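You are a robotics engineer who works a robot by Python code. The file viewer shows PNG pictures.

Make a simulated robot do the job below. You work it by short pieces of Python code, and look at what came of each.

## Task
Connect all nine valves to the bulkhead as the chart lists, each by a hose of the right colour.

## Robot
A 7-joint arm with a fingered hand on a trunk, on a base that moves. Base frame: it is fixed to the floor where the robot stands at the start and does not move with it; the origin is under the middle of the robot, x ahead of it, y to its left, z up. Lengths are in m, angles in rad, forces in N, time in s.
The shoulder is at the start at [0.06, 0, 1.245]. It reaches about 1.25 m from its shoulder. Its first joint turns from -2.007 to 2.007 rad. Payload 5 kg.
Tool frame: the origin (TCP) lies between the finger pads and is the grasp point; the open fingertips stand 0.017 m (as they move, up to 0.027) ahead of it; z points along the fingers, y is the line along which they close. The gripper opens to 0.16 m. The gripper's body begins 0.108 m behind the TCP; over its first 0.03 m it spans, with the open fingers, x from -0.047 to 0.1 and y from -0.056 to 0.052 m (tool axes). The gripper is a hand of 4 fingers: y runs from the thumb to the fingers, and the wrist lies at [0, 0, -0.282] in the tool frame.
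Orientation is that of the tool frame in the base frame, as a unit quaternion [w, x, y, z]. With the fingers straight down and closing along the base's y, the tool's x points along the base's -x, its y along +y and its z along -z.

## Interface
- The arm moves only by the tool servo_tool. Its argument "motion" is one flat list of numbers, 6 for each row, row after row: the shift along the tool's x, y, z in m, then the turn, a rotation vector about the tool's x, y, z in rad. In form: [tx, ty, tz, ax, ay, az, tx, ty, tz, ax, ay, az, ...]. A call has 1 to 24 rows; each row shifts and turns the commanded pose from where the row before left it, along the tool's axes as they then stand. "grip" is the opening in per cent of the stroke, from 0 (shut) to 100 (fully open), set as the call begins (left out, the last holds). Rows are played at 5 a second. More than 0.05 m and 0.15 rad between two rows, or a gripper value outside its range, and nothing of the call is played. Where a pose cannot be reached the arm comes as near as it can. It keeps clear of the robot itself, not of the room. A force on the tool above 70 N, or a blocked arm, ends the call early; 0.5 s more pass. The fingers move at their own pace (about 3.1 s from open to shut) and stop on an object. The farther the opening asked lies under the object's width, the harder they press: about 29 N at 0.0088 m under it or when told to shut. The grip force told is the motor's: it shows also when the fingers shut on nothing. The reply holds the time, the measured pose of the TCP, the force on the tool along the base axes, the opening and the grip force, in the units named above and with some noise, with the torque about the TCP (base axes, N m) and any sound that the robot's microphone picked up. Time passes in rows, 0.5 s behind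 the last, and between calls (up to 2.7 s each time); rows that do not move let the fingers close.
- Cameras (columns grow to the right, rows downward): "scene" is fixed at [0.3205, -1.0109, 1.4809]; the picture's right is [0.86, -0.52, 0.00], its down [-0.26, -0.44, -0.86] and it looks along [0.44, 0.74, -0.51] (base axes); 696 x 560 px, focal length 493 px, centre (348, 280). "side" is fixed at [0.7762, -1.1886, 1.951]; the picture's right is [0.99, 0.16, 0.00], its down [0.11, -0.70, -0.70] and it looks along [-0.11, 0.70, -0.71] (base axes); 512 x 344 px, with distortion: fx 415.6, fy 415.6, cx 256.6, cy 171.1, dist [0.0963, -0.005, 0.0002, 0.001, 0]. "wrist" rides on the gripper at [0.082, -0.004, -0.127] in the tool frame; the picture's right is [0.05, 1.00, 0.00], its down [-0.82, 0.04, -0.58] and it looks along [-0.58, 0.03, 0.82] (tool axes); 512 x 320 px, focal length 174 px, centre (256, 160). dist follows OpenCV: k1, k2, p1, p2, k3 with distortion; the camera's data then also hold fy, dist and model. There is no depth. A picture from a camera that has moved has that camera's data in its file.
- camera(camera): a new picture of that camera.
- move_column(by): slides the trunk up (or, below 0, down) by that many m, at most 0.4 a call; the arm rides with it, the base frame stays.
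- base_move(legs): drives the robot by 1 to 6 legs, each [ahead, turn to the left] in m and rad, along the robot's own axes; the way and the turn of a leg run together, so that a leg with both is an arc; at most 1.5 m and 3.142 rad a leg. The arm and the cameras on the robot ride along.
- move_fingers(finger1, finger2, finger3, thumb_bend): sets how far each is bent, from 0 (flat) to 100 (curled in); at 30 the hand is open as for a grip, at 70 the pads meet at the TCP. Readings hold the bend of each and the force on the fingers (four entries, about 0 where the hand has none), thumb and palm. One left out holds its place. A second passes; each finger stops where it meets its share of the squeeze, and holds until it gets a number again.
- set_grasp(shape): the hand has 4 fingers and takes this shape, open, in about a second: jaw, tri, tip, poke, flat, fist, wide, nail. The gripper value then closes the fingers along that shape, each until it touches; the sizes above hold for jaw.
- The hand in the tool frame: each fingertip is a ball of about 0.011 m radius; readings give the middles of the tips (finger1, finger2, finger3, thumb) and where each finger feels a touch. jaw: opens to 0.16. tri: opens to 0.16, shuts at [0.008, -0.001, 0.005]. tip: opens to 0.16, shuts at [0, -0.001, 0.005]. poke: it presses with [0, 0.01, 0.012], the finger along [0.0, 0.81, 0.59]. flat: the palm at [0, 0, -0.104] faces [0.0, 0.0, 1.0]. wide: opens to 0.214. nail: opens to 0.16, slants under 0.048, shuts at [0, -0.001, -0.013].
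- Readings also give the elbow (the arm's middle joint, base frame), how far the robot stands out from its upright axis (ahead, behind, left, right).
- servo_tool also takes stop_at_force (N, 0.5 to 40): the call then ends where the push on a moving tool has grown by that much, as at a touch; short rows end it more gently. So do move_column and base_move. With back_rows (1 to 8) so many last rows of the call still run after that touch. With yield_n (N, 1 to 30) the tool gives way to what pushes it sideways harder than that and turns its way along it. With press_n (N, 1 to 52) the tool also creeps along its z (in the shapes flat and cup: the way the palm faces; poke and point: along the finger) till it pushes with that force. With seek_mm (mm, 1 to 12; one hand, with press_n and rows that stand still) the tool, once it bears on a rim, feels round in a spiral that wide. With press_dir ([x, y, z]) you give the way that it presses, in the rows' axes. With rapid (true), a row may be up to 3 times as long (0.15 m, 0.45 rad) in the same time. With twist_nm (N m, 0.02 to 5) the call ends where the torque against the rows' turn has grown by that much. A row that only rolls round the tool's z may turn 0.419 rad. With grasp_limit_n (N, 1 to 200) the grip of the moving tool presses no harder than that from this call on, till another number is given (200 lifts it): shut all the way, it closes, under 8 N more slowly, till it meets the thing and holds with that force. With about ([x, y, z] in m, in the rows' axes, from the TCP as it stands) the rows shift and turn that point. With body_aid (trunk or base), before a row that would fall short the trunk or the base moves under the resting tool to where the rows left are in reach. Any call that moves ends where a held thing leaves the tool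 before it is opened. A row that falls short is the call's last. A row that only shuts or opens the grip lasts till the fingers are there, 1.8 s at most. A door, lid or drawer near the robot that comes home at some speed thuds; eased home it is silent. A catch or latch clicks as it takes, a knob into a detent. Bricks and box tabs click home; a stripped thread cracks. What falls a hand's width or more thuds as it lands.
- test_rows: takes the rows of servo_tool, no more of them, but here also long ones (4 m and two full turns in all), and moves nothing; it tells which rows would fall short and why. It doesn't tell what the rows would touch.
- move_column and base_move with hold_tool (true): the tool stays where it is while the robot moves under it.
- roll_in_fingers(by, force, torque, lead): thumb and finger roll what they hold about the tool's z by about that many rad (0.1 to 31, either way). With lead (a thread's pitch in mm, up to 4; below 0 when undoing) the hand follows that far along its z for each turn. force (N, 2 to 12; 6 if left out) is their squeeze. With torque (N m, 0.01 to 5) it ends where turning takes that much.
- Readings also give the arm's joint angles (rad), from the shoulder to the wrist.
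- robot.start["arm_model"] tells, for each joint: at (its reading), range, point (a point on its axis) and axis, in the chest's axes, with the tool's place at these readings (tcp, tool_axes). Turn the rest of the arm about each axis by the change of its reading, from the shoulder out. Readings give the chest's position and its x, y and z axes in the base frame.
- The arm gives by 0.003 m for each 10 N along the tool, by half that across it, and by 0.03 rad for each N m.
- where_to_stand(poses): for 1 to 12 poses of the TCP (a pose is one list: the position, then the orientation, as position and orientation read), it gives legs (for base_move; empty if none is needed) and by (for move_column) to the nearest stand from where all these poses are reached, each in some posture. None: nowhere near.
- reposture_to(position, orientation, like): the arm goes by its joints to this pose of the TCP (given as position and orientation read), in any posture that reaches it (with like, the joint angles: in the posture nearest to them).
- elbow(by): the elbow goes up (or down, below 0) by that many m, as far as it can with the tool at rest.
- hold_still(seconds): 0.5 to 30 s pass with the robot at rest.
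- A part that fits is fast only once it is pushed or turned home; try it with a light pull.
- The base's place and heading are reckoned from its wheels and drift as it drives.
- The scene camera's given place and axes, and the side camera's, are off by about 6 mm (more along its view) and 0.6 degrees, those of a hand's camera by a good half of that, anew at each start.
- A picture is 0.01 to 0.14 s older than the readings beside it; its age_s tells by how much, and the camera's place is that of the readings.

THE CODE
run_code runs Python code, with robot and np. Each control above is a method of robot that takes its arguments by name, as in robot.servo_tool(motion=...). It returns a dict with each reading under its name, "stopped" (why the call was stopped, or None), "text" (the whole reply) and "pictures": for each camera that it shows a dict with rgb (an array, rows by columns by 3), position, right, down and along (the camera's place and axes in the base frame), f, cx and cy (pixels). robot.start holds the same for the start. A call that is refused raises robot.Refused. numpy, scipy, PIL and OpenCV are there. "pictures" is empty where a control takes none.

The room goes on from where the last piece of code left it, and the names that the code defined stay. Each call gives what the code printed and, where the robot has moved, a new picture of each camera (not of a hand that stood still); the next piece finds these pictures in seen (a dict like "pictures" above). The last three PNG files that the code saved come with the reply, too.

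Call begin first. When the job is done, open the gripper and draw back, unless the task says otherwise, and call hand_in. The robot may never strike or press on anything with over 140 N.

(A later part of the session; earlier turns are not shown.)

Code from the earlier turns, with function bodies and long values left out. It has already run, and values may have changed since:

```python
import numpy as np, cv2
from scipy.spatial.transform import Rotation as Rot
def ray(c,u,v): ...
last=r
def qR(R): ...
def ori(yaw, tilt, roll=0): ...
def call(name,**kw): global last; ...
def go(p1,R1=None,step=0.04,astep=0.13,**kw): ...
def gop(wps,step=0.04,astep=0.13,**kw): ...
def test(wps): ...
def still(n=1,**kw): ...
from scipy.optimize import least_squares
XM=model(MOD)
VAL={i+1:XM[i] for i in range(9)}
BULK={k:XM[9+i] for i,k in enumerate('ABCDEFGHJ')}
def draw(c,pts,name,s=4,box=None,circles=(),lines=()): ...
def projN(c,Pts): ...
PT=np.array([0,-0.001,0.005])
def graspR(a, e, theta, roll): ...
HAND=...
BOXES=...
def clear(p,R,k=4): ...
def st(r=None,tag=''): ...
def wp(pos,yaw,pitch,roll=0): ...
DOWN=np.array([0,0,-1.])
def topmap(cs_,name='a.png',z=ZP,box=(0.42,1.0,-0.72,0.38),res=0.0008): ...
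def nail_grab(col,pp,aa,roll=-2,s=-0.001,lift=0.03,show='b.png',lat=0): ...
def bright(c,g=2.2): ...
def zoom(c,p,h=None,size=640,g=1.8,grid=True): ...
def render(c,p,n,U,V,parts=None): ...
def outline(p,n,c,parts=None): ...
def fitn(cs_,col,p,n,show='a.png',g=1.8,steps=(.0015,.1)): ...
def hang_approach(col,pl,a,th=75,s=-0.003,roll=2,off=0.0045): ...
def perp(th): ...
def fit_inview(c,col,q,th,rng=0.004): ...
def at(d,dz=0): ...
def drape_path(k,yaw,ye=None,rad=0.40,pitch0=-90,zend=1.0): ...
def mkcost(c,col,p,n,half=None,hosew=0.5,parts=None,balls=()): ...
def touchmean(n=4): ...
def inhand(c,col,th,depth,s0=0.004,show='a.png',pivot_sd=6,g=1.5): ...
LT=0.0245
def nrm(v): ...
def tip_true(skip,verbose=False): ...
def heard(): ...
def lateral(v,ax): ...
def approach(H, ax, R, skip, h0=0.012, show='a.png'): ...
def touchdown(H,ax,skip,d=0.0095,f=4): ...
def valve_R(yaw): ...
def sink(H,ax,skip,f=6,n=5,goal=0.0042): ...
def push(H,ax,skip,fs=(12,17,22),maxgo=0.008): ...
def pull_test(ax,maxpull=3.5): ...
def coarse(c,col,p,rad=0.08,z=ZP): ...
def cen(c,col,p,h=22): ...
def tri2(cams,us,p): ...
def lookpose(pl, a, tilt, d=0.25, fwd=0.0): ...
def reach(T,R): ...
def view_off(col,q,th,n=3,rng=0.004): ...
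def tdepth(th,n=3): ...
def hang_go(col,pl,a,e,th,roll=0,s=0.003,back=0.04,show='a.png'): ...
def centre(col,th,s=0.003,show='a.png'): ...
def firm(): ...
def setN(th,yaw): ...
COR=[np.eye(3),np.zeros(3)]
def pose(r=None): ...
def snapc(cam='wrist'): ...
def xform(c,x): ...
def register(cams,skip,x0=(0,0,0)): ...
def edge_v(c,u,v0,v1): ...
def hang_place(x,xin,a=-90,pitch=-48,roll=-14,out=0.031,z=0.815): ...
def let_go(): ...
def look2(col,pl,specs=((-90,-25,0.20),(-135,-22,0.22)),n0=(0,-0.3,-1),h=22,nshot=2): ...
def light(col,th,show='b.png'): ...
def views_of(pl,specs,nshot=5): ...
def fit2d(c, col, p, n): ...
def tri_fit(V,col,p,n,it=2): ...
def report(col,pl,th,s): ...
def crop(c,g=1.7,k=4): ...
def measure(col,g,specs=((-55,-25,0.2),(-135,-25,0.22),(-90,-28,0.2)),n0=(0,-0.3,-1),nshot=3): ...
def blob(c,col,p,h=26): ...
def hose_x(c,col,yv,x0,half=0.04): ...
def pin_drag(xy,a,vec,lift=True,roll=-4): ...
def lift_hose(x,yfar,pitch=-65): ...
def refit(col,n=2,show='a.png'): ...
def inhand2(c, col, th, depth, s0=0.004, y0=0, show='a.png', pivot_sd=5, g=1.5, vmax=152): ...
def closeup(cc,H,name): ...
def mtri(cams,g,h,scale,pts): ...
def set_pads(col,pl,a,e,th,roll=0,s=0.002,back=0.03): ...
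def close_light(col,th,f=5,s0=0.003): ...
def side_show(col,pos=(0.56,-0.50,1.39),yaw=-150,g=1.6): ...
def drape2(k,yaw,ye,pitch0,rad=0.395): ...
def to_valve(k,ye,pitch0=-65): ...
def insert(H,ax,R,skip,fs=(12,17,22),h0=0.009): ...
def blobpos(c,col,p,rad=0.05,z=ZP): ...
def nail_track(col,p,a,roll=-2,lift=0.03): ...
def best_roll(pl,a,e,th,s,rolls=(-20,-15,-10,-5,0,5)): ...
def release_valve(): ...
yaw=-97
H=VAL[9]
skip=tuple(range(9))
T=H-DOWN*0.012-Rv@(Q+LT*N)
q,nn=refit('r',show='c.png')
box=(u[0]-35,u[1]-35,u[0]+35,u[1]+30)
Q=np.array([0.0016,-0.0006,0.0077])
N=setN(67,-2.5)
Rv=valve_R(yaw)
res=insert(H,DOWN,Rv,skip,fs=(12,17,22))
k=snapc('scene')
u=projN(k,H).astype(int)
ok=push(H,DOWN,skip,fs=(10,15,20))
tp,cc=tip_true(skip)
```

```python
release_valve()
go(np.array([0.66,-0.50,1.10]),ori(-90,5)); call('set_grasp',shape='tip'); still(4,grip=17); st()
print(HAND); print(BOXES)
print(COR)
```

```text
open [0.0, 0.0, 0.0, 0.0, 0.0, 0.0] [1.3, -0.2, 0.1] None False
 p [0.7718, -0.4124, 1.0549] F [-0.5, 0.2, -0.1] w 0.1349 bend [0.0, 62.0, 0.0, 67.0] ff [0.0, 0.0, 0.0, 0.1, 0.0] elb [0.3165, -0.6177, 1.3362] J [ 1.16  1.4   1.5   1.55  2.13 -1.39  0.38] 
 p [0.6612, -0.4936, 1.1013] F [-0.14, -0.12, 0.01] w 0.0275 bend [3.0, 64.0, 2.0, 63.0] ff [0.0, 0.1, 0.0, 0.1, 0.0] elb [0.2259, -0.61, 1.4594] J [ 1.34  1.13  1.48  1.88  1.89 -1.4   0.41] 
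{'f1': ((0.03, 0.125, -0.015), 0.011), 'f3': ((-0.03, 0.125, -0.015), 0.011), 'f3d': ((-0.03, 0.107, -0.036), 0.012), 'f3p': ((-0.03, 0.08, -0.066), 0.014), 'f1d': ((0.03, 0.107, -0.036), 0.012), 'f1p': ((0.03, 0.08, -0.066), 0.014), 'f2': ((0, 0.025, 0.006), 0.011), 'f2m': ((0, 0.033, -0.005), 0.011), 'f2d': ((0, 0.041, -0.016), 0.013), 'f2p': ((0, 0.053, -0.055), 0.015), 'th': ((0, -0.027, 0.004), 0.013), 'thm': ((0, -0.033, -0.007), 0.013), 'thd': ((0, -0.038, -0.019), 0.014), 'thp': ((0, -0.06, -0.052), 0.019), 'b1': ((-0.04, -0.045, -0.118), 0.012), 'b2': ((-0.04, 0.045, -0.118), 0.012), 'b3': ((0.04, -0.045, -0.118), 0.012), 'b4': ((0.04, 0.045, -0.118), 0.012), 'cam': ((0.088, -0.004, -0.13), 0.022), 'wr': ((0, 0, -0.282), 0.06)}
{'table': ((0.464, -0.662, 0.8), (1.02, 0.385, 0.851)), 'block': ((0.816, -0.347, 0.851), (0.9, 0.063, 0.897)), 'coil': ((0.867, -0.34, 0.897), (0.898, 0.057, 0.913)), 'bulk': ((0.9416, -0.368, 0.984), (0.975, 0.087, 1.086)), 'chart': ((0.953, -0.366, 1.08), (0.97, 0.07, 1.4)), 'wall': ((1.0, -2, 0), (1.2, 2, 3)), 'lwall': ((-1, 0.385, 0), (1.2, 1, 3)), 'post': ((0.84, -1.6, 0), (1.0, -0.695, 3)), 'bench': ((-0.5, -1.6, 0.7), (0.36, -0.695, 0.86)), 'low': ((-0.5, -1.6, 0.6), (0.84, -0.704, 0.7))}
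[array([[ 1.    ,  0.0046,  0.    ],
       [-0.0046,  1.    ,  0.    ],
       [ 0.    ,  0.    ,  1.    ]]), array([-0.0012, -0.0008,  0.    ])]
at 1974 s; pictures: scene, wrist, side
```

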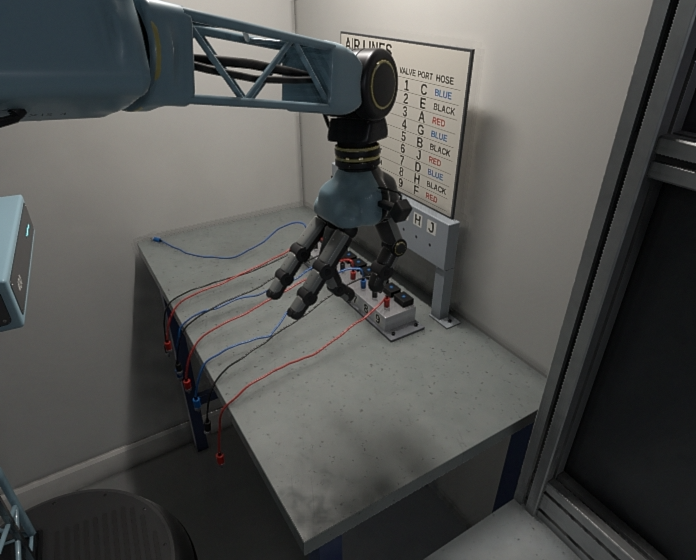

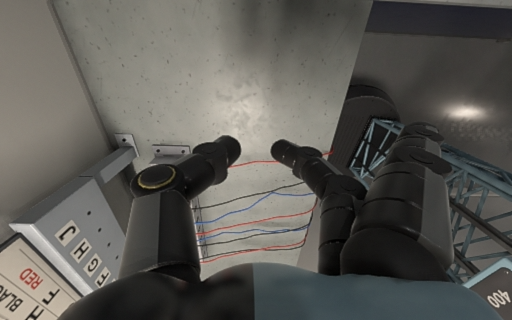

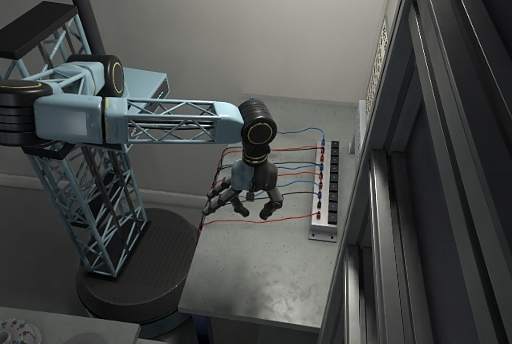

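```python
print(last['text']); print(robot.start['arm_model'])
k=snapc('scene'); draw(bright(k,1.6),[],'a.png',3.5,(130,200,450,490))
k=snapc('side'); draw(bright(k,1.6),[],'b.png',5,(170,80,370,290))
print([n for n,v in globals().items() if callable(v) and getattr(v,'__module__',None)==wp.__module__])
```

```text
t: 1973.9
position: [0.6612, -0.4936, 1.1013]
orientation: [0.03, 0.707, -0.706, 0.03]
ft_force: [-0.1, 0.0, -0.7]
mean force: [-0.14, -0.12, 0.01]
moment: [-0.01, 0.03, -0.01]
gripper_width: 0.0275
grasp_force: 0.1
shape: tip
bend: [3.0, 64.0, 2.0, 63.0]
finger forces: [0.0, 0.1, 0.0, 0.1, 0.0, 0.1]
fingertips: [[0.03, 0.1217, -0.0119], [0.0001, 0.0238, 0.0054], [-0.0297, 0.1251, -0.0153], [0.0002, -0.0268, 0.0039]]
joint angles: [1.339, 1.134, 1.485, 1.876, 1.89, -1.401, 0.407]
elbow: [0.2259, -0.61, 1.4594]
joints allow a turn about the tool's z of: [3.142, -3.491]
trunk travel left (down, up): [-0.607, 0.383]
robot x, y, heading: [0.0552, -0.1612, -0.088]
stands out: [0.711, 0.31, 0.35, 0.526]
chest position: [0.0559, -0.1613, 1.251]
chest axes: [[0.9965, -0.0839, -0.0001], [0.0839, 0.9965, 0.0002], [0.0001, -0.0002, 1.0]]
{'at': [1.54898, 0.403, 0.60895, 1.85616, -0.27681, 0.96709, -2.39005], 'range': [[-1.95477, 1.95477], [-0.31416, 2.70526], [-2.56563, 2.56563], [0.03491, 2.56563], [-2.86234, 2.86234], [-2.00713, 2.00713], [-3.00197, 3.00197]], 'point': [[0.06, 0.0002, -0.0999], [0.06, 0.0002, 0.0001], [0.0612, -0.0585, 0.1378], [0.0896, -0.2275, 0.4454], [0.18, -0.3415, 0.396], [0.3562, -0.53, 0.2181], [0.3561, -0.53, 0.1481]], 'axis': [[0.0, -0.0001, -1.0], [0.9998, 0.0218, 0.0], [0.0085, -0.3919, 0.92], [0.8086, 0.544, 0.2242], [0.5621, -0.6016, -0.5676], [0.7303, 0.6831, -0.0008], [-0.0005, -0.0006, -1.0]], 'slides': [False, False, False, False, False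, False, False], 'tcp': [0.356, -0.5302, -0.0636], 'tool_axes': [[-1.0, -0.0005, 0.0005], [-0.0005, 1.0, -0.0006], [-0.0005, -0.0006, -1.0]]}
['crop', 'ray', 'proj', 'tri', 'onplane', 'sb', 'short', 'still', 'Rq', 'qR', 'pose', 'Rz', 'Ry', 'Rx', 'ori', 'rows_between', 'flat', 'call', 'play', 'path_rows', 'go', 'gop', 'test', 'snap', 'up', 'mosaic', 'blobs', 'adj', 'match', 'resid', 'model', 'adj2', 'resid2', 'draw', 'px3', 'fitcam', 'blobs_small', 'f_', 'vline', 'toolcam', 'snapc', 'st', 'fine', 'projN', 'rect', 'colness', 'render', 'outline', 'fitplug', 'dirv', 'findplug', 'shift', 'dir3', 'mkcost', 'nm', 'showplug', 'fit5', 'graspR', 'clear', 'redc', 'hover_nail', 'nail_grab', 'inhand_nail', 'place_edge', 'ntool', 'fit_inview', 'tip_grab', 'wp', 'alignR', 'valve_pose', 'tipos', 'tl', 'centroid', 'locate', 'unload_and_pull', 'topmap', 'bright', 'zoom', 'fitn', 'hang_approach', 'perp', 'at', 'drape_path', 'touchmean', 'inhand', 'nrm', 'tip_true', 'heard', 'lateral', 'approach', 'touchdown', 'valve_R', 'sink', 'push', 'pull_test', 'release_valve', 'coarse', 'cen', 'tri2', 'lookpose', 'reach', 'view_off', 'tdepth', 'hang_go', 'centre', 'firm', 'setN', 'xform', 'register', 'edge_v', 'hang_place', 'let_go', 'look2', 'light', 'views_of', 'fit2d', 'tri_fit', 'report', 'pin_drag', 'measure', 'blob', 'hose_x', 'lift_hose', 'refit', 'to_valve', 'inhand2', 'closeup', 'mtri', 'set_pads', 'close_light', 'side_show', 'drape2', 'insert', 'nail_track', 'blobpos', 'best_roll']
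at 1974 s; pictures: a.png, b.png
```

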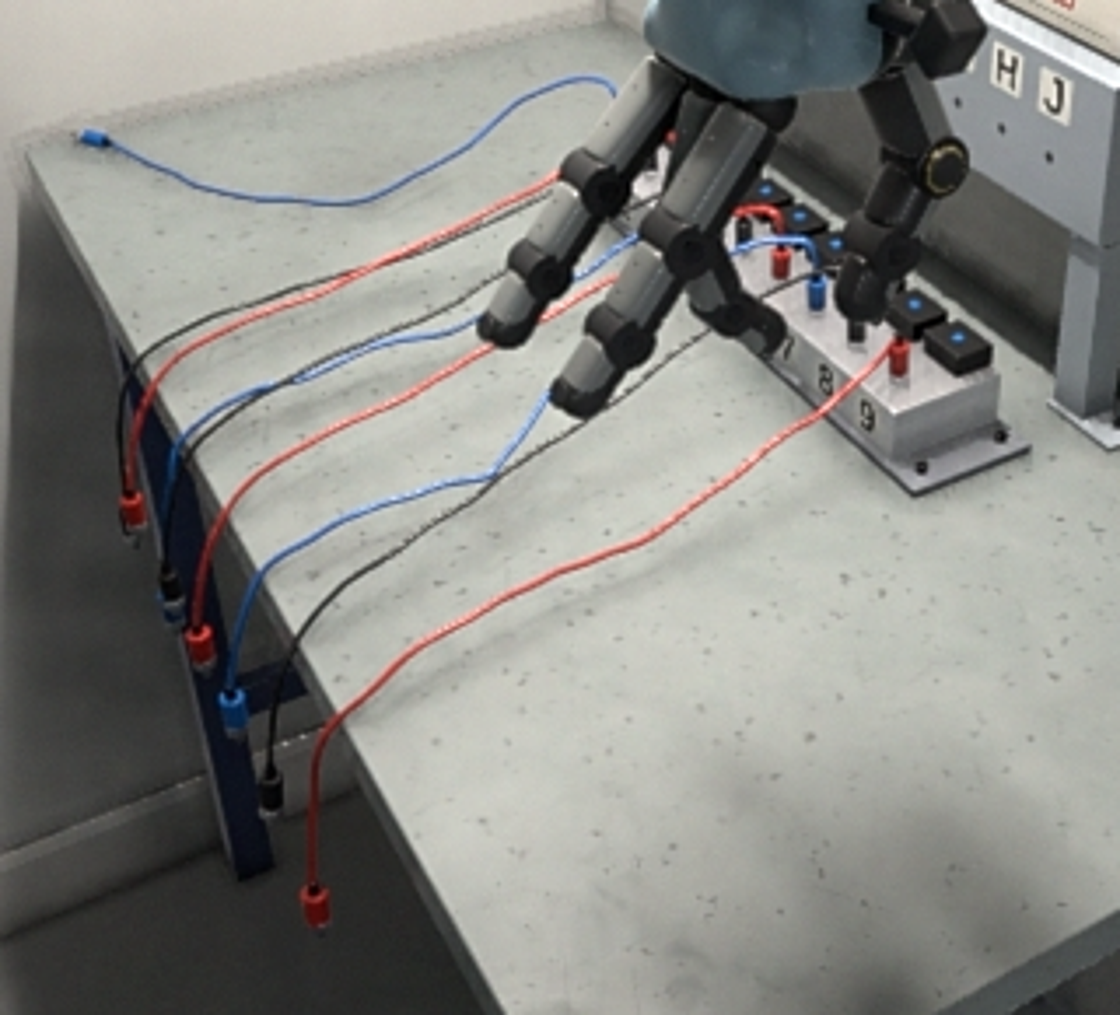

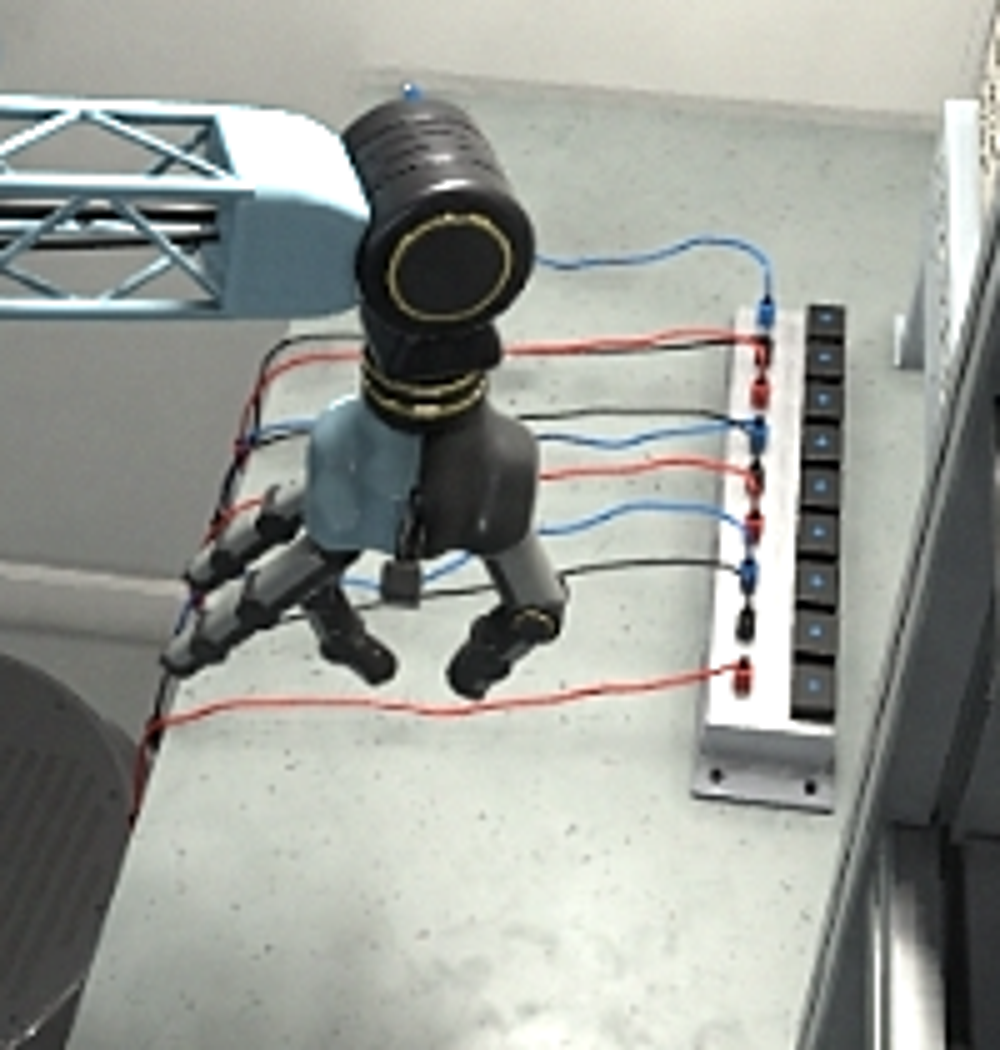

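```python
print(PT, {k:np.round(v,4) for k,v in BULK.items()})
def PO(T,R):
    return list(map(float,COR[0].T@(np.array(T)-COR[1])))+list(map(float,qR(COR[0].T@R)))
TH=58
G=[]
for y in (0.02,-0.16,-0.39):
    R=graspR(180,-90,TH,0); G.append((np.array([0.445,y,0.75])-R@PT,R))
I=[]
for k_,roll in (('A',18),('J',18),('A',-18),('A',-60),('J',-60),('A',60)):
    R=graspR(0,0,TH,roll); I.append((BULK[k_]-[0.019,0,0]-R@PT,R)); print(k_,roll,np.round(R[:,1],2),clear(*I[-1],4),round(reach(*I[-1]),3))
for g_ in G: print(test([g_]), round(reach(*g_),3))
print(robot.where_to_stand(poses=[PO(*g_) for g_ in G+I[:5]])['text'])
ks=snapc('scene'); kd=snapc('side')
for nm_,u in (('r3',(168,346)),('k5',(179,367)),('r6',(187,385)),('b7',(196,403)),('k8',(207,426)),('r9',(220,459))):
    o=ks['position']; d=ray(ks,*u) if False else (ks['along']+ks['right']*(u[0]-ks['cx'])/ks['f']+ks['down']*(u[1]-ks['cy'])/ks['f'])
    print(nm_,o+d*(0.447-o[0])/d[0])
```

```text
[ 0.    -0.001  0.005] {'A': array([0.9408, 0.0389, 1.0219]), 'B': array([ 0.941 , -0.0061,  1.0219]), 'C': array([ 0.9412, -0.0511,  1.0219]), 'D': array([ 0.9414, -0.0961,  1.0219]), 'E': array([ 0.9416, -0.1411,  1.0219]), 'F': array([ 0.9417, -0.1861,  1.0219]), 'G': array([ 0.9419, -0.2311,  1.0219]), 'H': array([ 0.9421, -0.2761,  1.0219]), 'J': array([ 0.9423, -0.3211,  1.0219])}
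A 18 [ 0.   -0.95 -0.31] [(0.0076, 'th', 'bulk'), (0.0079, 'f2', 'bulk'), (0.0099, 'f1', 'bulk'), (0.017, 'thm', 'bulk')] 0.59
J 18 [ 0.   -0.95 -0.31] [(0.0061, 'th', 'bulk'), (0.0064, 'f2', 'bulk'), (0.0155, 'thm', 'bulk'), (0.0158, 'f2m', 'bulk')] 0.606
A -18 [ 0.   -0.95  0.31] [(0.0076, 'th', 'bulk'), (0.0079, 'f2', 'bulk'), (0.0118, 'f1', 'bulk'), (0.017, 'thm', 'bulk')] 0.622
A -60 [ 0.   -0.5   0.87] [(0.0076, 'th', 'bulk'), (0.0079, 'f2', 'bulk'), (0.017, 'thm', 'bulk'), (0.0173, 'f2m', 'bulk')] 0.673
J -60 [ 0.   -0.5   0.87] [(0.0061, 'th', 'bulk'), (0.0064, 'f2', 'bulk'), (0.0155, 'thm', 'bulk'), (0.0158, 'f2m', 'bulk')] 0.585
A 60 [ 0.   -0.5  -0.87] [(-0.0187, 'f3', 'coil'), (-0.0027, 'f3', 'block'), (0.0015, 'f3d', 'coil'), (0.0076, 'th', 'bulk')] 0.588
would fall short: row 2 (row 2: joint 4 at its end (1 is at the shoulder); short by 0.295 m and 0.75 rad; another posture of the arm reaches the last pose; with body_aid the robot looks for a place from which the rows are in reach)
fingertips at the last pose, as now bent (base frame): [[0.411, 0.144, 0.747], [0.447, 0.046, 0.747], [0.461, 0.147, 0.781], [0.446, -0.004, 0.749]] 0.365
would fall short: row 2 (row 2: joint 4 at its end (1 is at the shoulder); short by 0.195 m and 0.611 rad; the last pose is in reach with the trunk moved by 0.1 m; with body_aid the robot looks for a place from which the rows are in reach)
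fingertips at the last pose, as now bent (base frame): [[0.412, -0.036, 0.747], [0.447, -0.134, 0.748], [0.461, -0.033, 0.781], [0.447, -0.184, 0.75]] 0.313
every row is in reach
fingertips at the last pose, as now bent (base frame): [[0.413, -0.266, 0.747], [0.448, -0.364, 0.748], [0.462, -0.263, 0.782], [0.447, -0.414, 0.75]] 0.384
legs: []
by: 0.1
r3 [0.447  0.0963 0.6723]
k5 [ 0.447  -0.018   0.6853]
r6 [ 0.447  -0.0826  0.6781]
b7 [ 0.447  -0.1564  0.683 ]
k8 [ 0.447  -0.235   0.6833]
r9 [ 0.447  -0.3066  0.6543]
at 1974 s; pictures: scene, wrist, side
```

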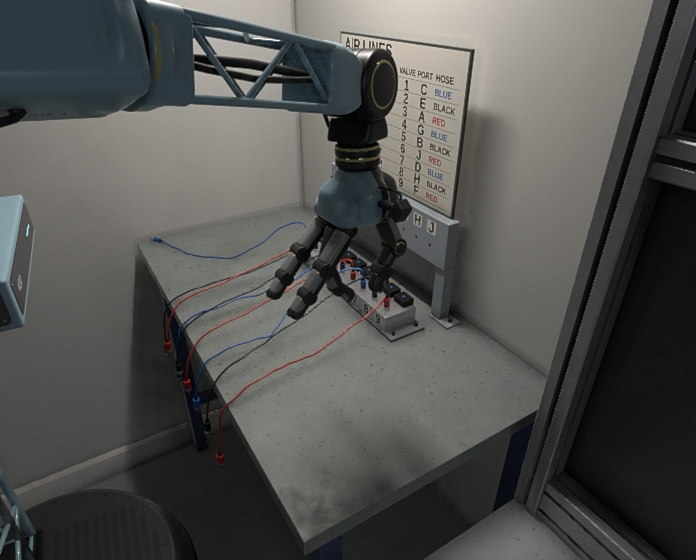

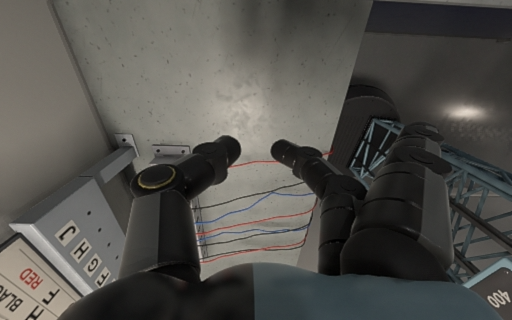

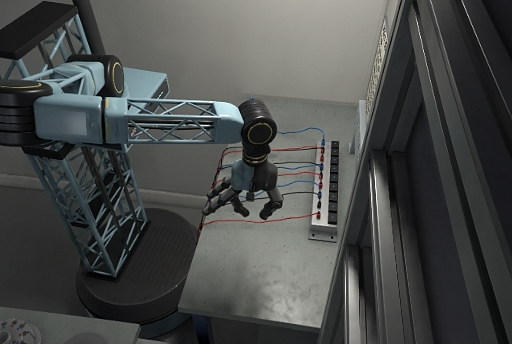

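```python
W=[(np.array([0.56,-0.55,1.18]),ori(-50,-10)),(np.array([0.42,-0.56,1.15]),ori(-15,-25))]
print(test(W).split('\n')[0]); gop(W,step=0.03); still(2); st(); c=snapc()
topmap([c,snapc('side')],'a.png',z=0.0,box=(-0.9,0.5,-1.0,0.5),res=0.002)
```

```text
every row is in reach
 p [0.4243, -0.5602, 1.1488] F [-0.02, -0.3, 0.17] w 0.0275 bend [2.0, 64.0, 1.0, 63.0] ff [0.1, 0.1, 0.0, 0.0, 0.0] elb [0.0895, -0.5967, 1.5053] J [ 1.65  1.03  1.47  1.93  2.21 -1.72 -1.22]
at 1977 s; pictures: scene, wrist, side, a.png
```

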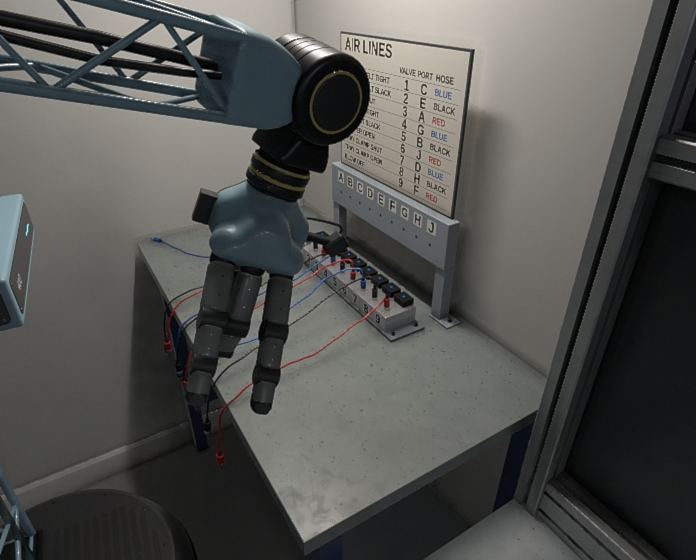

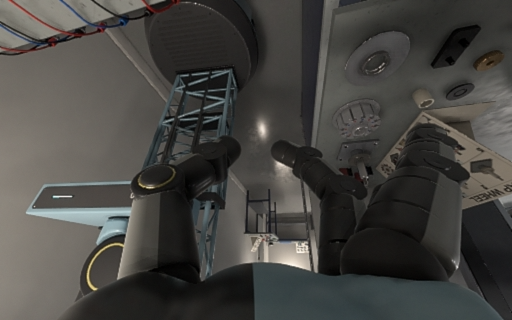

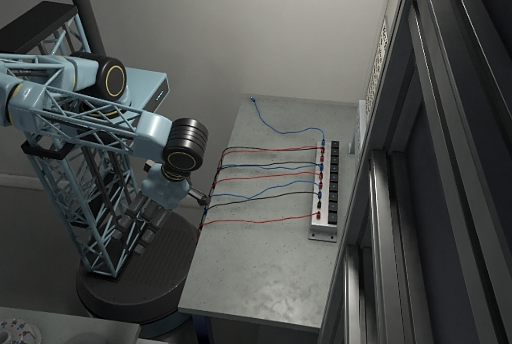

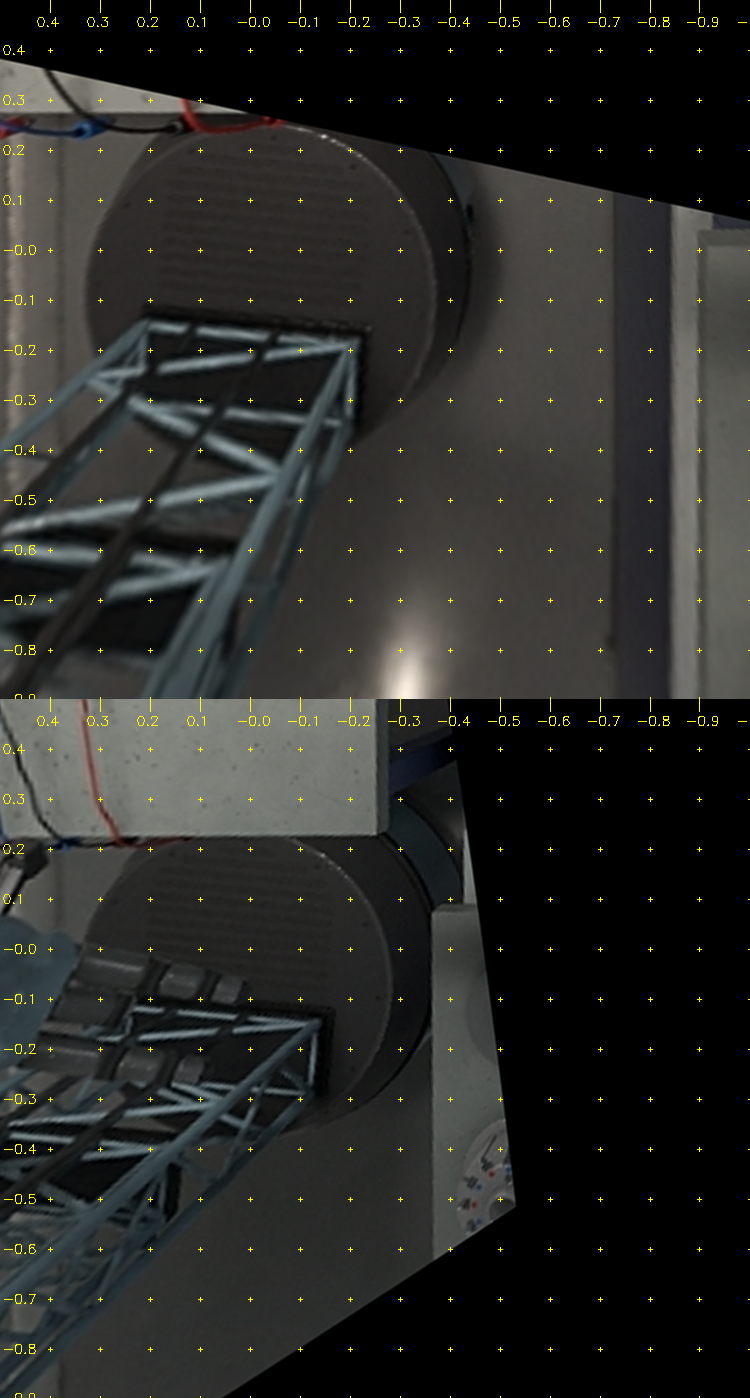

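```python
W=[(np.array([0.58,-0.48,1.15]),ori(-10,10)),(np.array([0.70,-0.30,1.08]),ori(0,40))]
print(test(W).split('\n')[0]); gop(W,step=0.03); still(2)
call('base_move',legs=[[-0.24,0.0]],hold_tool=True); st(); print(last['robot x, y, heading'])
still(3); c1=snapc(); go(np.array([0.74,-0.12,1.08]),ori(0,45)); still(3); c2=snapc()
x=register([c1,c2],skip=tuple(range(9)))
c2=snapc(); draw(c2,list(XM),'a.png',2.5)
```

```text
every row is in reach
 p [0.7034, -0.2923, 1.0801] F [0.0, 0.8, 0.3] w 0.0275 bend [2.0, 64.0, 1.0, 63.0] ff [0.0, 0.1, 0.1, 0.0, 0.0] elb [0.1447, -0.5416, 1.4016] J [ 0.98  1.25  1.37  1.81  1.26 -0.82 -0.6 ] 
[-0.1845, -0.1372, -0.078]
register [ 0.0012 -0.0021 -0.0002] 27 rms px 0.2933904993887167
at 1990 s; pictures: scene, wrist, side, a.png
```

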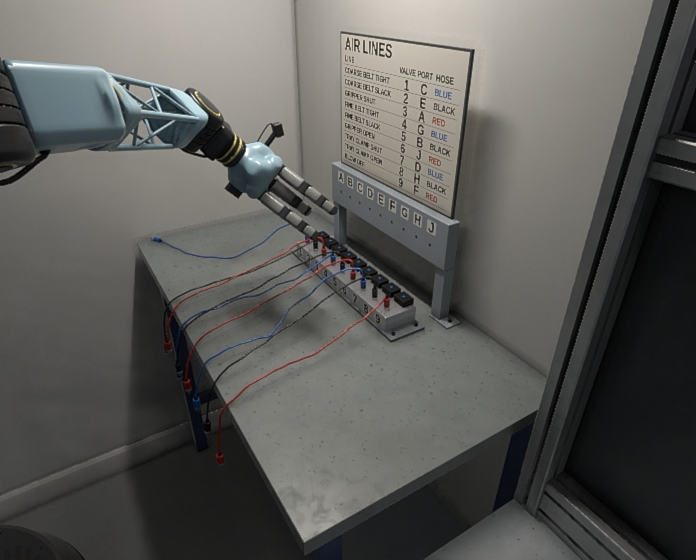

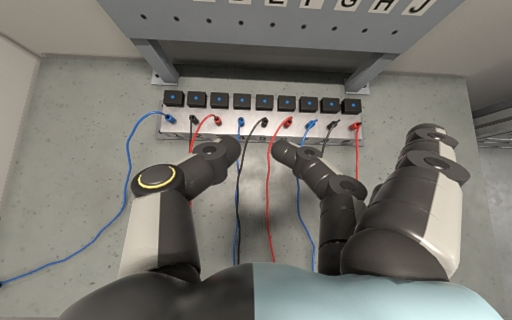

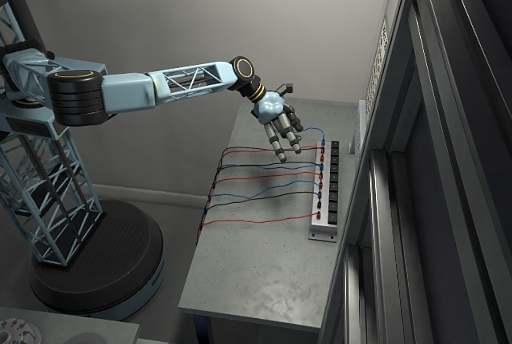

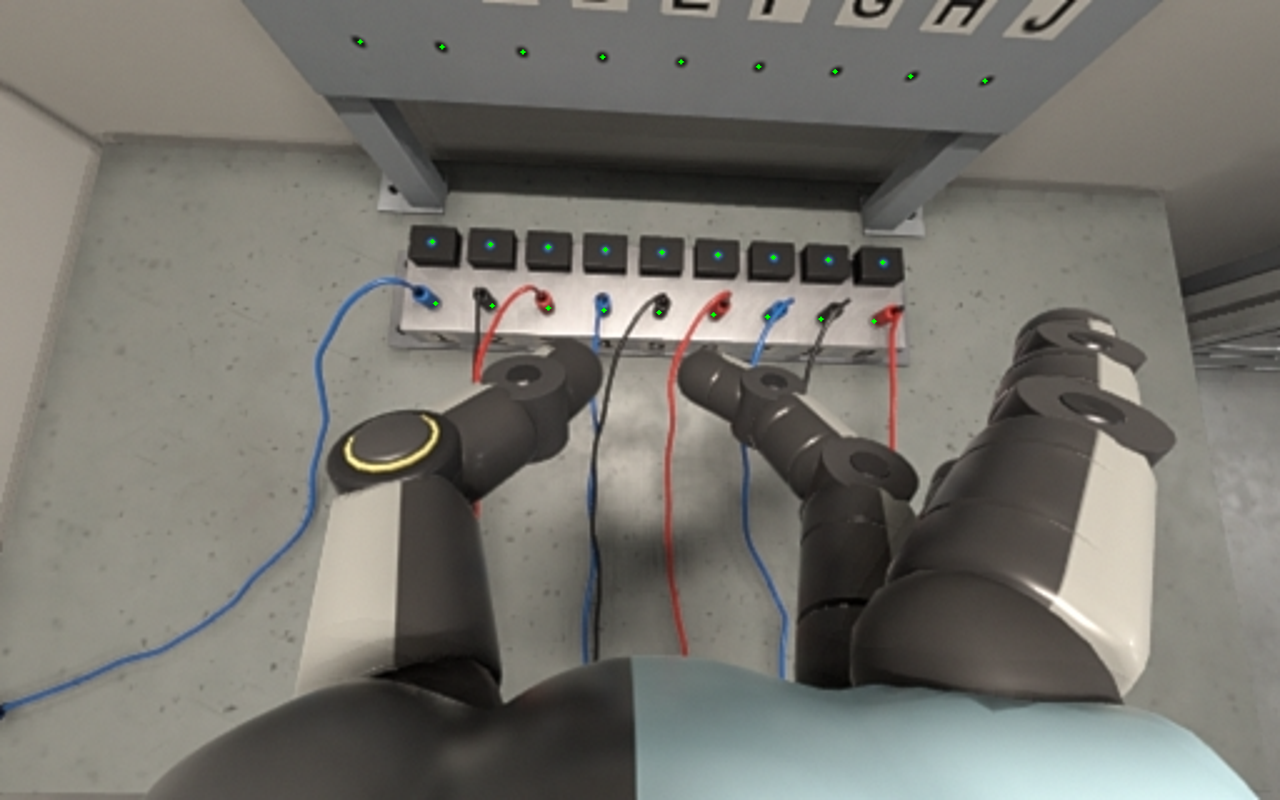

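```python
W=[(np.array([0.58,-0.15,1.10]),ori(-50,15)),(np.array([0.45,-0.17,1.06]),ori(-110,-5)),(np.array([0.38,-0.15,0.98]),ori(-160,-20)),(np.array([0.35,-0.10,0.80]),ori(-180,-32))]
print(test(W).split('\n')[0],[clear(*w,1) for w in W]); gop(W,step=0.03); still(3); st(); c1=snapc(); draw(bright(c1,1.3),[],'a.png',2.5)
```

```text
every row is in reach [[(0.2321, 'th', 'table')], [(0.192, 'th', 'table')], [(0.1322, 'th', 'table')], [(0.0855, 'f3', 'table')]]
 p [0.3553, -0.0987, 0.8165] F [-0.07, 0.06, -0.07] w 0.0275 bend [2.0, 64.0, 1.0, 63.0] ff [0.0, 0.1, 0.1, 0.1, 0.0] elb [0.116, -0.5577, 1.0953] J [ 1.05  1.86  1.1   2.5   0.5  -1.45  3.01]
at 1997 s; pictures: scene, wrist, side, a.png
```

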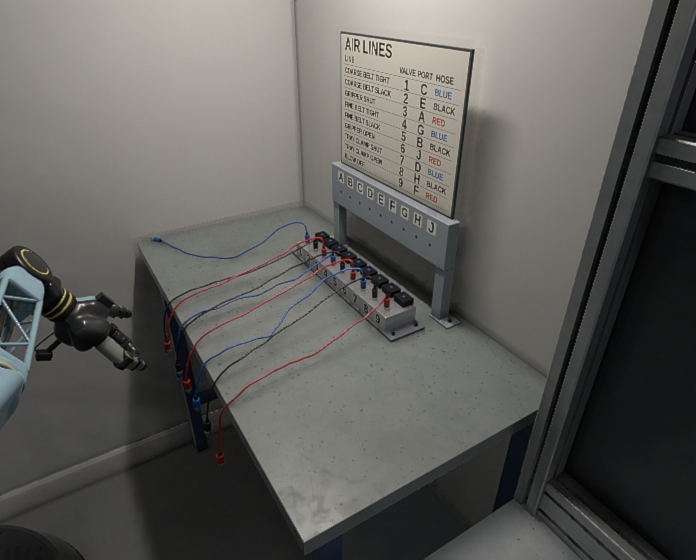

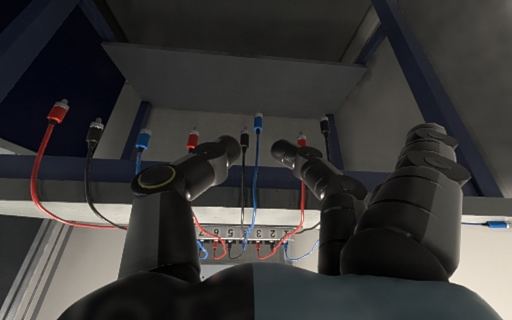

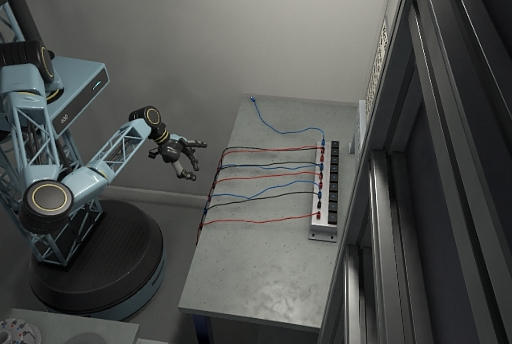

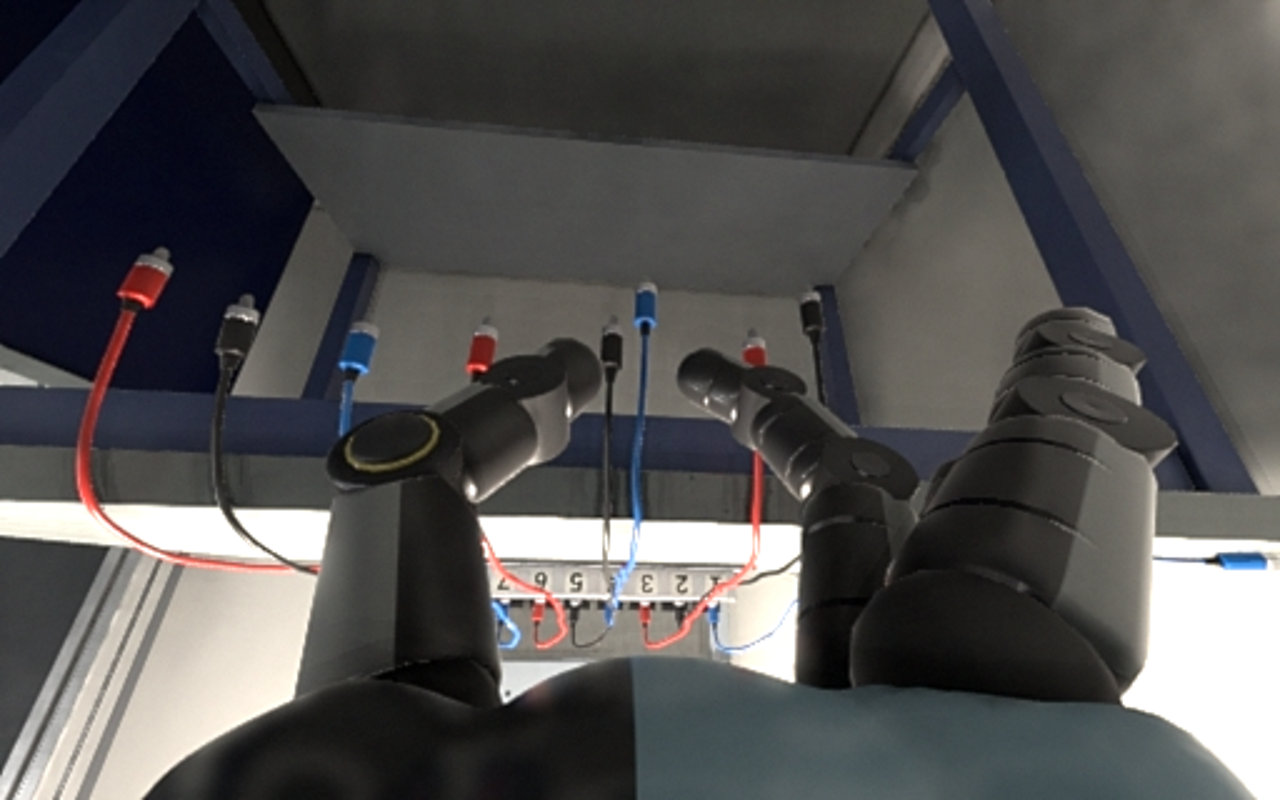

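```python
go(np.array([0.35,-0.12,0.83]),ori(-150,-30)); st()
call('move_column',by=0.15,hold_tool=True); st()
call('elbow',by=0.15); st(); print(last['chest position'])
go(np.array([0.36,-0.10,0.79]),ori(-150,-32)); still(3); st(); c2=snapc(); draw(bright(c2,1.3),[],'a.png',2.5)
```

```text
p [0.3479, -0.1168, 0.8303] F [0.0, 0.1, -0.7] w 0.0275 bend [2.0, 64.0, 1.0, 63.0] ff [0.1, 0.1, 0.1, 0.1, 0.1] elb [0.0481, -0.6081, 1.1517] J [ 1.22  1.74  1.12  2.48  0.72 -1.06  2.42] 
 p [0.3502, -0.1167, 0.8283] F [-0.3, 0.8, 0.4] w 0.0275 bend [2.0, 64.0, 1.0, 63.0] ff [0.1, 0.0, 0.0, 0.0, 0.0] elb [0.0302, -0.5888, 1.1882] J [ 1.23  1.87  0.95  2.34  0.53 -0.98  2.39] 
 p [0.3487, -0.1176, 0.8295] F [1.3, -0.4, 1.0] w 0.0275 bend [2.0, 64.0, 1.0, 63.0] ff [0.0, 0.1, 0.1, 0.0, 0.0] elb [0.1532, -0.5639, 1.33] J [ 0.97  1.56  0.78  2.35  0.36 -0.8   2.89] 
[-0.1808, -0.1392, 1.3565]
 p [0.3601, -0.0955, 0.7893] F [0.04, 0.32, -0.31] w 0.0275 bend [2.0, 64.0, 1.0, 63.0] ff [0.1, 0.0, 0.0, 0.1, 0.0] elb [0.1252, -0.5658, 1.2423] J [ 1.02  1.74  0.8   2.27  0.33 -0.85  2.75]
at 2004 s; pictures: scene, wrist, side, a.png
```

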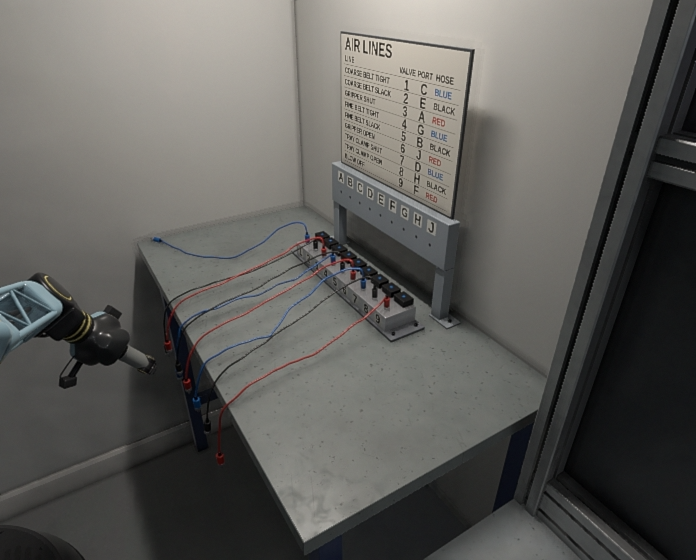

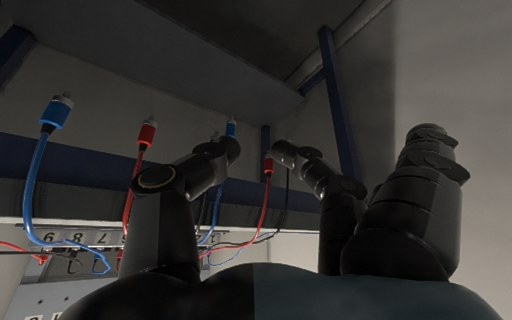

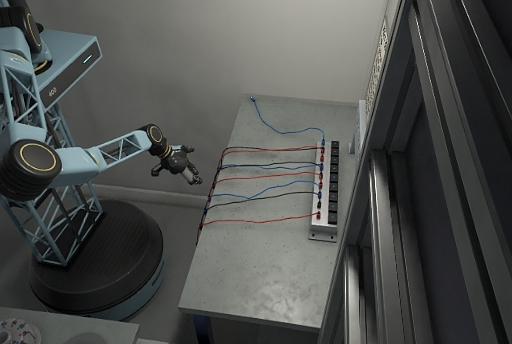

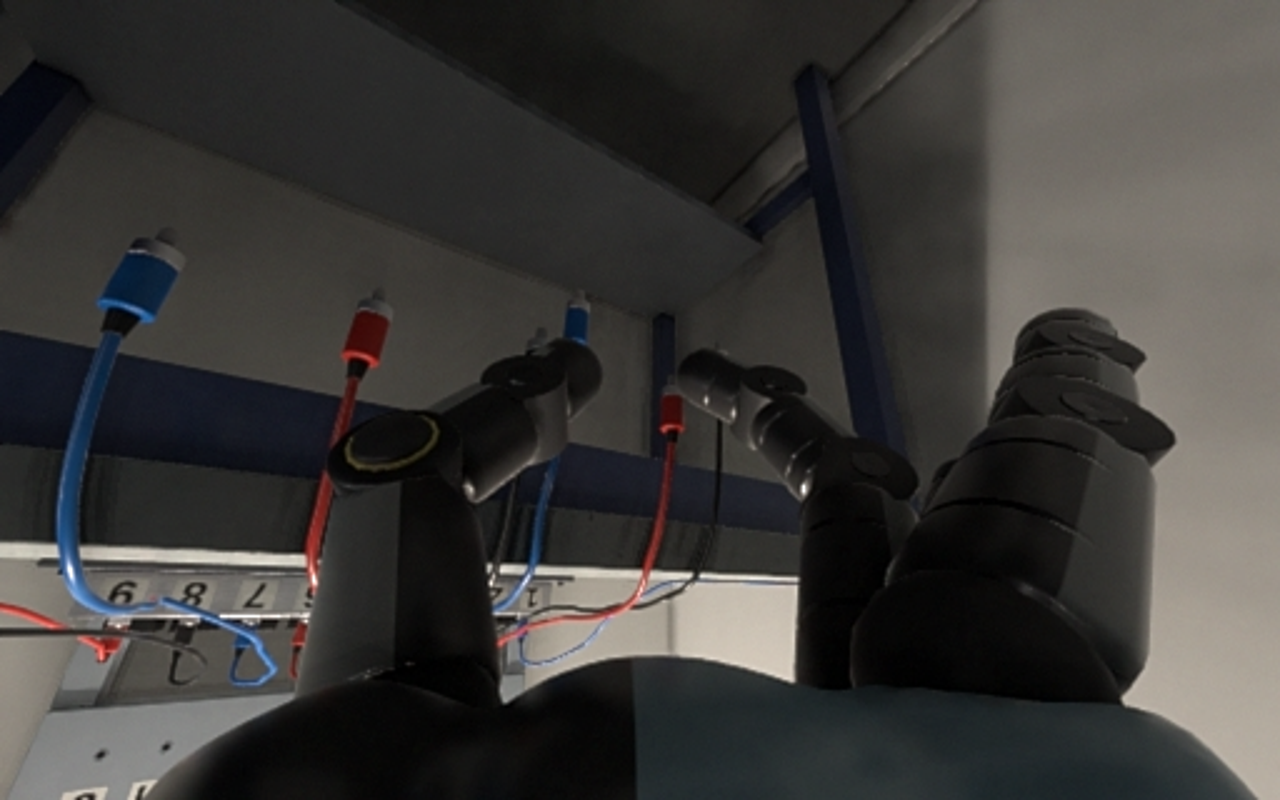

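```python
AM=robot.start['arm_model']; JR=np.array(AM['range'])
def fk(q,full=False):
    R=np.eye(3); t=np.zeros(3); pts=[]
    for i in range(7):
        p=R@np.array(AM['point'][i])+t; a=R@nrm(np.array(AM['axis'][i])); pts.append(p)
        Ri=Rot.from_rotvec(a*(q[i]-AM['at'][i])).as_matrix(); R=Ri@R; t=Ri@(t-p)+p
    C=COR[0]@np.array(last['chest axes']).T; o=COR[0]@np.array(last['chest position'])+COR[1]
    T=C@(R@np.array(AM['tcp'])+t)+o; Rt=C@R@np.array(AM['tool_axes']).T
    return (T,Rt,[C@p+o for p in pts]) if full else (T,Rt)
q0=np.array(last['joint angles']); print(fk(q0,True),pose())
def ik(T,R,q0,j3=None,dz=0):
    def f(q):
        t,r=fk(q); e=[(t+[0,0,dz]-T)*100,Rot.from_matrix(r@R.T).as_rotvec()*30,(q-q0)*0.01]
        if j3 is not None: e.append([(q[2]-j3)*10])
        return np.concatenate(e)
    s=least_squares(f,np.clip(q0,JR[:,0]+1e-3,JR[:,1]-1e-3),bounds=(JR[:,0],JR[:,1])); return s.x,np.linalg.norm(s.fun[:6])
for a in (-180,-165,-150,-135):
  for y in (0.02,-0.2,-0.39):
    R=graspR(a,-90,58,0); T=np.array([0.455,y,0.75])-R@PT
    print(a,y,[ (np.round(q,2).tolist(),round(e,1)) for q,e in (ik(T,R,q0,j3) for j3 in (0.9,1.4))])
cs=[c1,c2,snapc('scene')]
pix={'r9':[(145,280),None,(220,459)],'k8':[(237,331),None,(207,426)],'b7':[(359,351),(137,287),(196,403)],'r6':[(482,353),(366,338),(187,385)],'k5':[(611,347),None,(179,367)],'b4':[(646,307),(577,322),None],'r3':[(754,355),(672,414),(168,346)]}
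HP={}
for k_,us in pix.items():
    cc_=[c for c,u in zip(cs,us) if u]; uu=[np.array(u)/(2.5 if i<2 else 1)-(0.3 if i<2 else 0) for i,u in enumerate(us) if u]
    HP[k_]=tri2(cc_,uu,np.array([0.455,-0.1,0.75])); print(k_,HP[k_],[np.round(projN(c,HP[k_])-u,1) for c,u in zip(cc_,uu)])
```

```text
(array([ 0.3603, -0.0995,  0.7903]), array([[-0.7337, -0.5022,  0.4578],
       [-0.4282,  0.8648,  0.2626],
       [-0.5277, -0.0034, -0.8494]]), [array([-0.1227, -0.148 ,  1.2586]), array([-0.1226, -0.148 ,  1.3586]), array([-0.0566, -0.2799,  1.3331]), array([ 0.1234, -0.5692,  1.2441]), array([ 0.1791, -0.4543,  1.1586]), array([ 0.2314, -0.1735,  1.0295]), array([ 0.2634, -0.1551,  0.9701])]) (array([ 0.3597, -0.1   ,  0.7893]), array([[-0.7328, -0.5027,  0.4586],
       [-0.4279,  0.8645,  0.2639],
       [-0.5291, -0.0028, -0.8486]]))
-180 0.02 [([0.76, 2.17, 1.1, 2.02, 0.27, -1.37, 3.0], np.float64(0.6)), ([1.03, 2.71, 1.32, 2.01, 0.03, -1.5, 2.4], np.float64(0.5))]
-180 -0.2 [([1.06, 1.86, 0.91, 2.08, 0.35, -1.02, 3.0], np.float64(0.0)), ([1.6, 2.68, 1.22, 2.06, 0.25, -1.37, 1.97], np.float64(1.1))]
-180 -0.39 [([1.32, 1.76, 0.9, 1.95, 0.51, -0.7, 2.69], np.float64(0.0)), ([1.8, 2.67, 1.4, 1.95, 0.48, -1.27, 1.58], np.float64(0.0))]
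-165 0.02 [([0.69, 1.93, 0.98, 2.03, 0.37, -1.11, 3.0], np.float64(0.2)), ([1.14, 2.71, 1.29, 2.02, 0.17, -1.39, 2.08], np.float64(0.7))]
-165 -0.2 [([1.12, 1.83, 0.9, 2.05, 0.43, -0.82, 2.7], np.float64(0.0)), ([1.67, 2.71, 1.26, 2.04, 0.43, -1.33, 1.59], np.float64(0.9))]
-165 -0.39 [([1.34, 1.73, 0.9, 1.9, 0.74, -0.52, 2.26], np.float64(0.0)), ([1.73, 2.51, 1.4, 1.9, 0.74, -1.18, 1.38], np.float64(0.0))]
-150 0.02 [([0.67, 1.8, 0.9, 2.02, 0.41, -0.86, 2.87], np.float64(0.0)), ([1.21, 2.71, 1.31, 2.01, 0.35, -1.32, 1.74], np.float64(0.6))]
-150 -0.2 [([1.13, 1.79, 0.9, 2.01, 0.62, -0.63, 2.32], np.float64(0.0)), ([1.67, 2.71, 1.33, 2.0, 0.61, -1.33, 1.26], np.float64(0.4))]
-150 -0.39 [([1.33, 1.71, 0.9, 1.82, 1.17, -0.41, 1.64], np.float64(0.0)), ([1.65, 2.37, 1.4, 1.82, 0.99, -1.12, 1.13], np.float64(0.0))]
-135 0.02 [([0.71, 1.78, 0.9, 1.98, 0.55, -0.67, 2.52], np.float64(0.0)), ([1.23, 2.71, 1.36, 1.98, 0.54, -1.31, 1.4], np.float64(0.2))]
-135 -0.2 [([1.12, 1.75, 0.9, 1.94, 0.96, -0.49, 1.82], np.float64(0.0)), ([1.57, 2.62, 1.4, 1.94, 0.82, -1.32, 1.03], np.float64(0.0))]
-135 -0.39 [([1.29, 1.69, 0.9, 1.73, 1.71, -0.43, 0.94], np.float64(0.0)), ([1.57, 2.26, 1.4, 1.73, 1.23, -1.11, 0.84], np.float64(0.0))]
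r9 [ 0.4325 -0.3754  0.7325] [array([0.4, 0.9]), array([-0.7,  1.2])]
k8 [ 0.4316 -0.3152  0.7625] [array([0.5, 1. ]), array([-0.7,  1.5])]
b7 [ 0.432  -0.2512  0.7706] [array([-0.3,  1.2]), array([ 0.3, -0.6]), array([-0.1,  0.4])]
r6 [ 0.432  -0.1858  0.7672] [array([0.1, 1. ]), array([ 0.1, -0.7]), array([-0.1,  0.1])]
k5 [ 0.4332 -0.1138  0.7578] [array([0.5, 1. ]), array([-0.2,  1.7])]
b4 [ 0.4332 -0.0945  0.7259] [array([ 0.1, -0.4]), array([-0.2,  0.3])]
r3 [ 0.4307 -0.0304  0.7622] [array([0.4, 2.9]), array([ 0.3, -2.2]), array([-0.3,  1.1])]
at 2004 s; pictures: none, as the robot has not moved
```

```python
call('elbow',by=-0.1); st()
SP=((-115,-30,0.21),(-160,-30,0.21),(-140,-32,0.2))
pl,nn,V=measure('r',HP['r3'],specs=SP,n0=(0,0,-1)); st()
```

```text
p [0.3602, -0.0952, 0.7892] F [0.0, -0.3, 0.5] w 0.0275 bend [2.0, 64.0, 1.0, 63.0] ff [0.0, 0.0, 0.0, 0.0, 0.1] elb [0.0763, -0.5713, 1.1923] J [ 1.12  1.85  0.86  2.27  0.39 -0.9   2.55] 
view -115 -30 d 0.25 err [0.0017 0.0015 0.0006]
view -160 -30 d 0.21 err [-0.0008 -0.0015 -0.0004]
view -140 -32 d 0.20 err [0.0002 0.0015 0.0011]
   sd [0. 0.]
   sd [0. 0.]
   sd [0.     0.0002]
tri [ 0.4326 -0.0304  0.7652] res [0.0004 0.0011 0.0008]
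   sd [0. 0.]
   sd [0. 0.]
   sd [0. 0.]
tri [ 0.4322 -0.0307  0.7657] res [0.0006 0.001  0.0005]
[ 0.4322 -0.0307  0.7657] [-0.138  -0.0707 -0.9879] az -152.9 el -81.1
 p [0.4133, -0.0391, 0.8189] F [-0.11, 0.11, -0.13] w 0.0275 bend [2.0, 64.0, 1.0, 63.0] ff [0.0, 0.0, 0.0, 0.1, 0.0] elb [0.173, -0.5358, 1.2573] J [ 0.91  1.73  0.93  2.18  0.56 -0.77  2.5 ]
at 2011 s; pictures: scene, wrist, side, a.png
```

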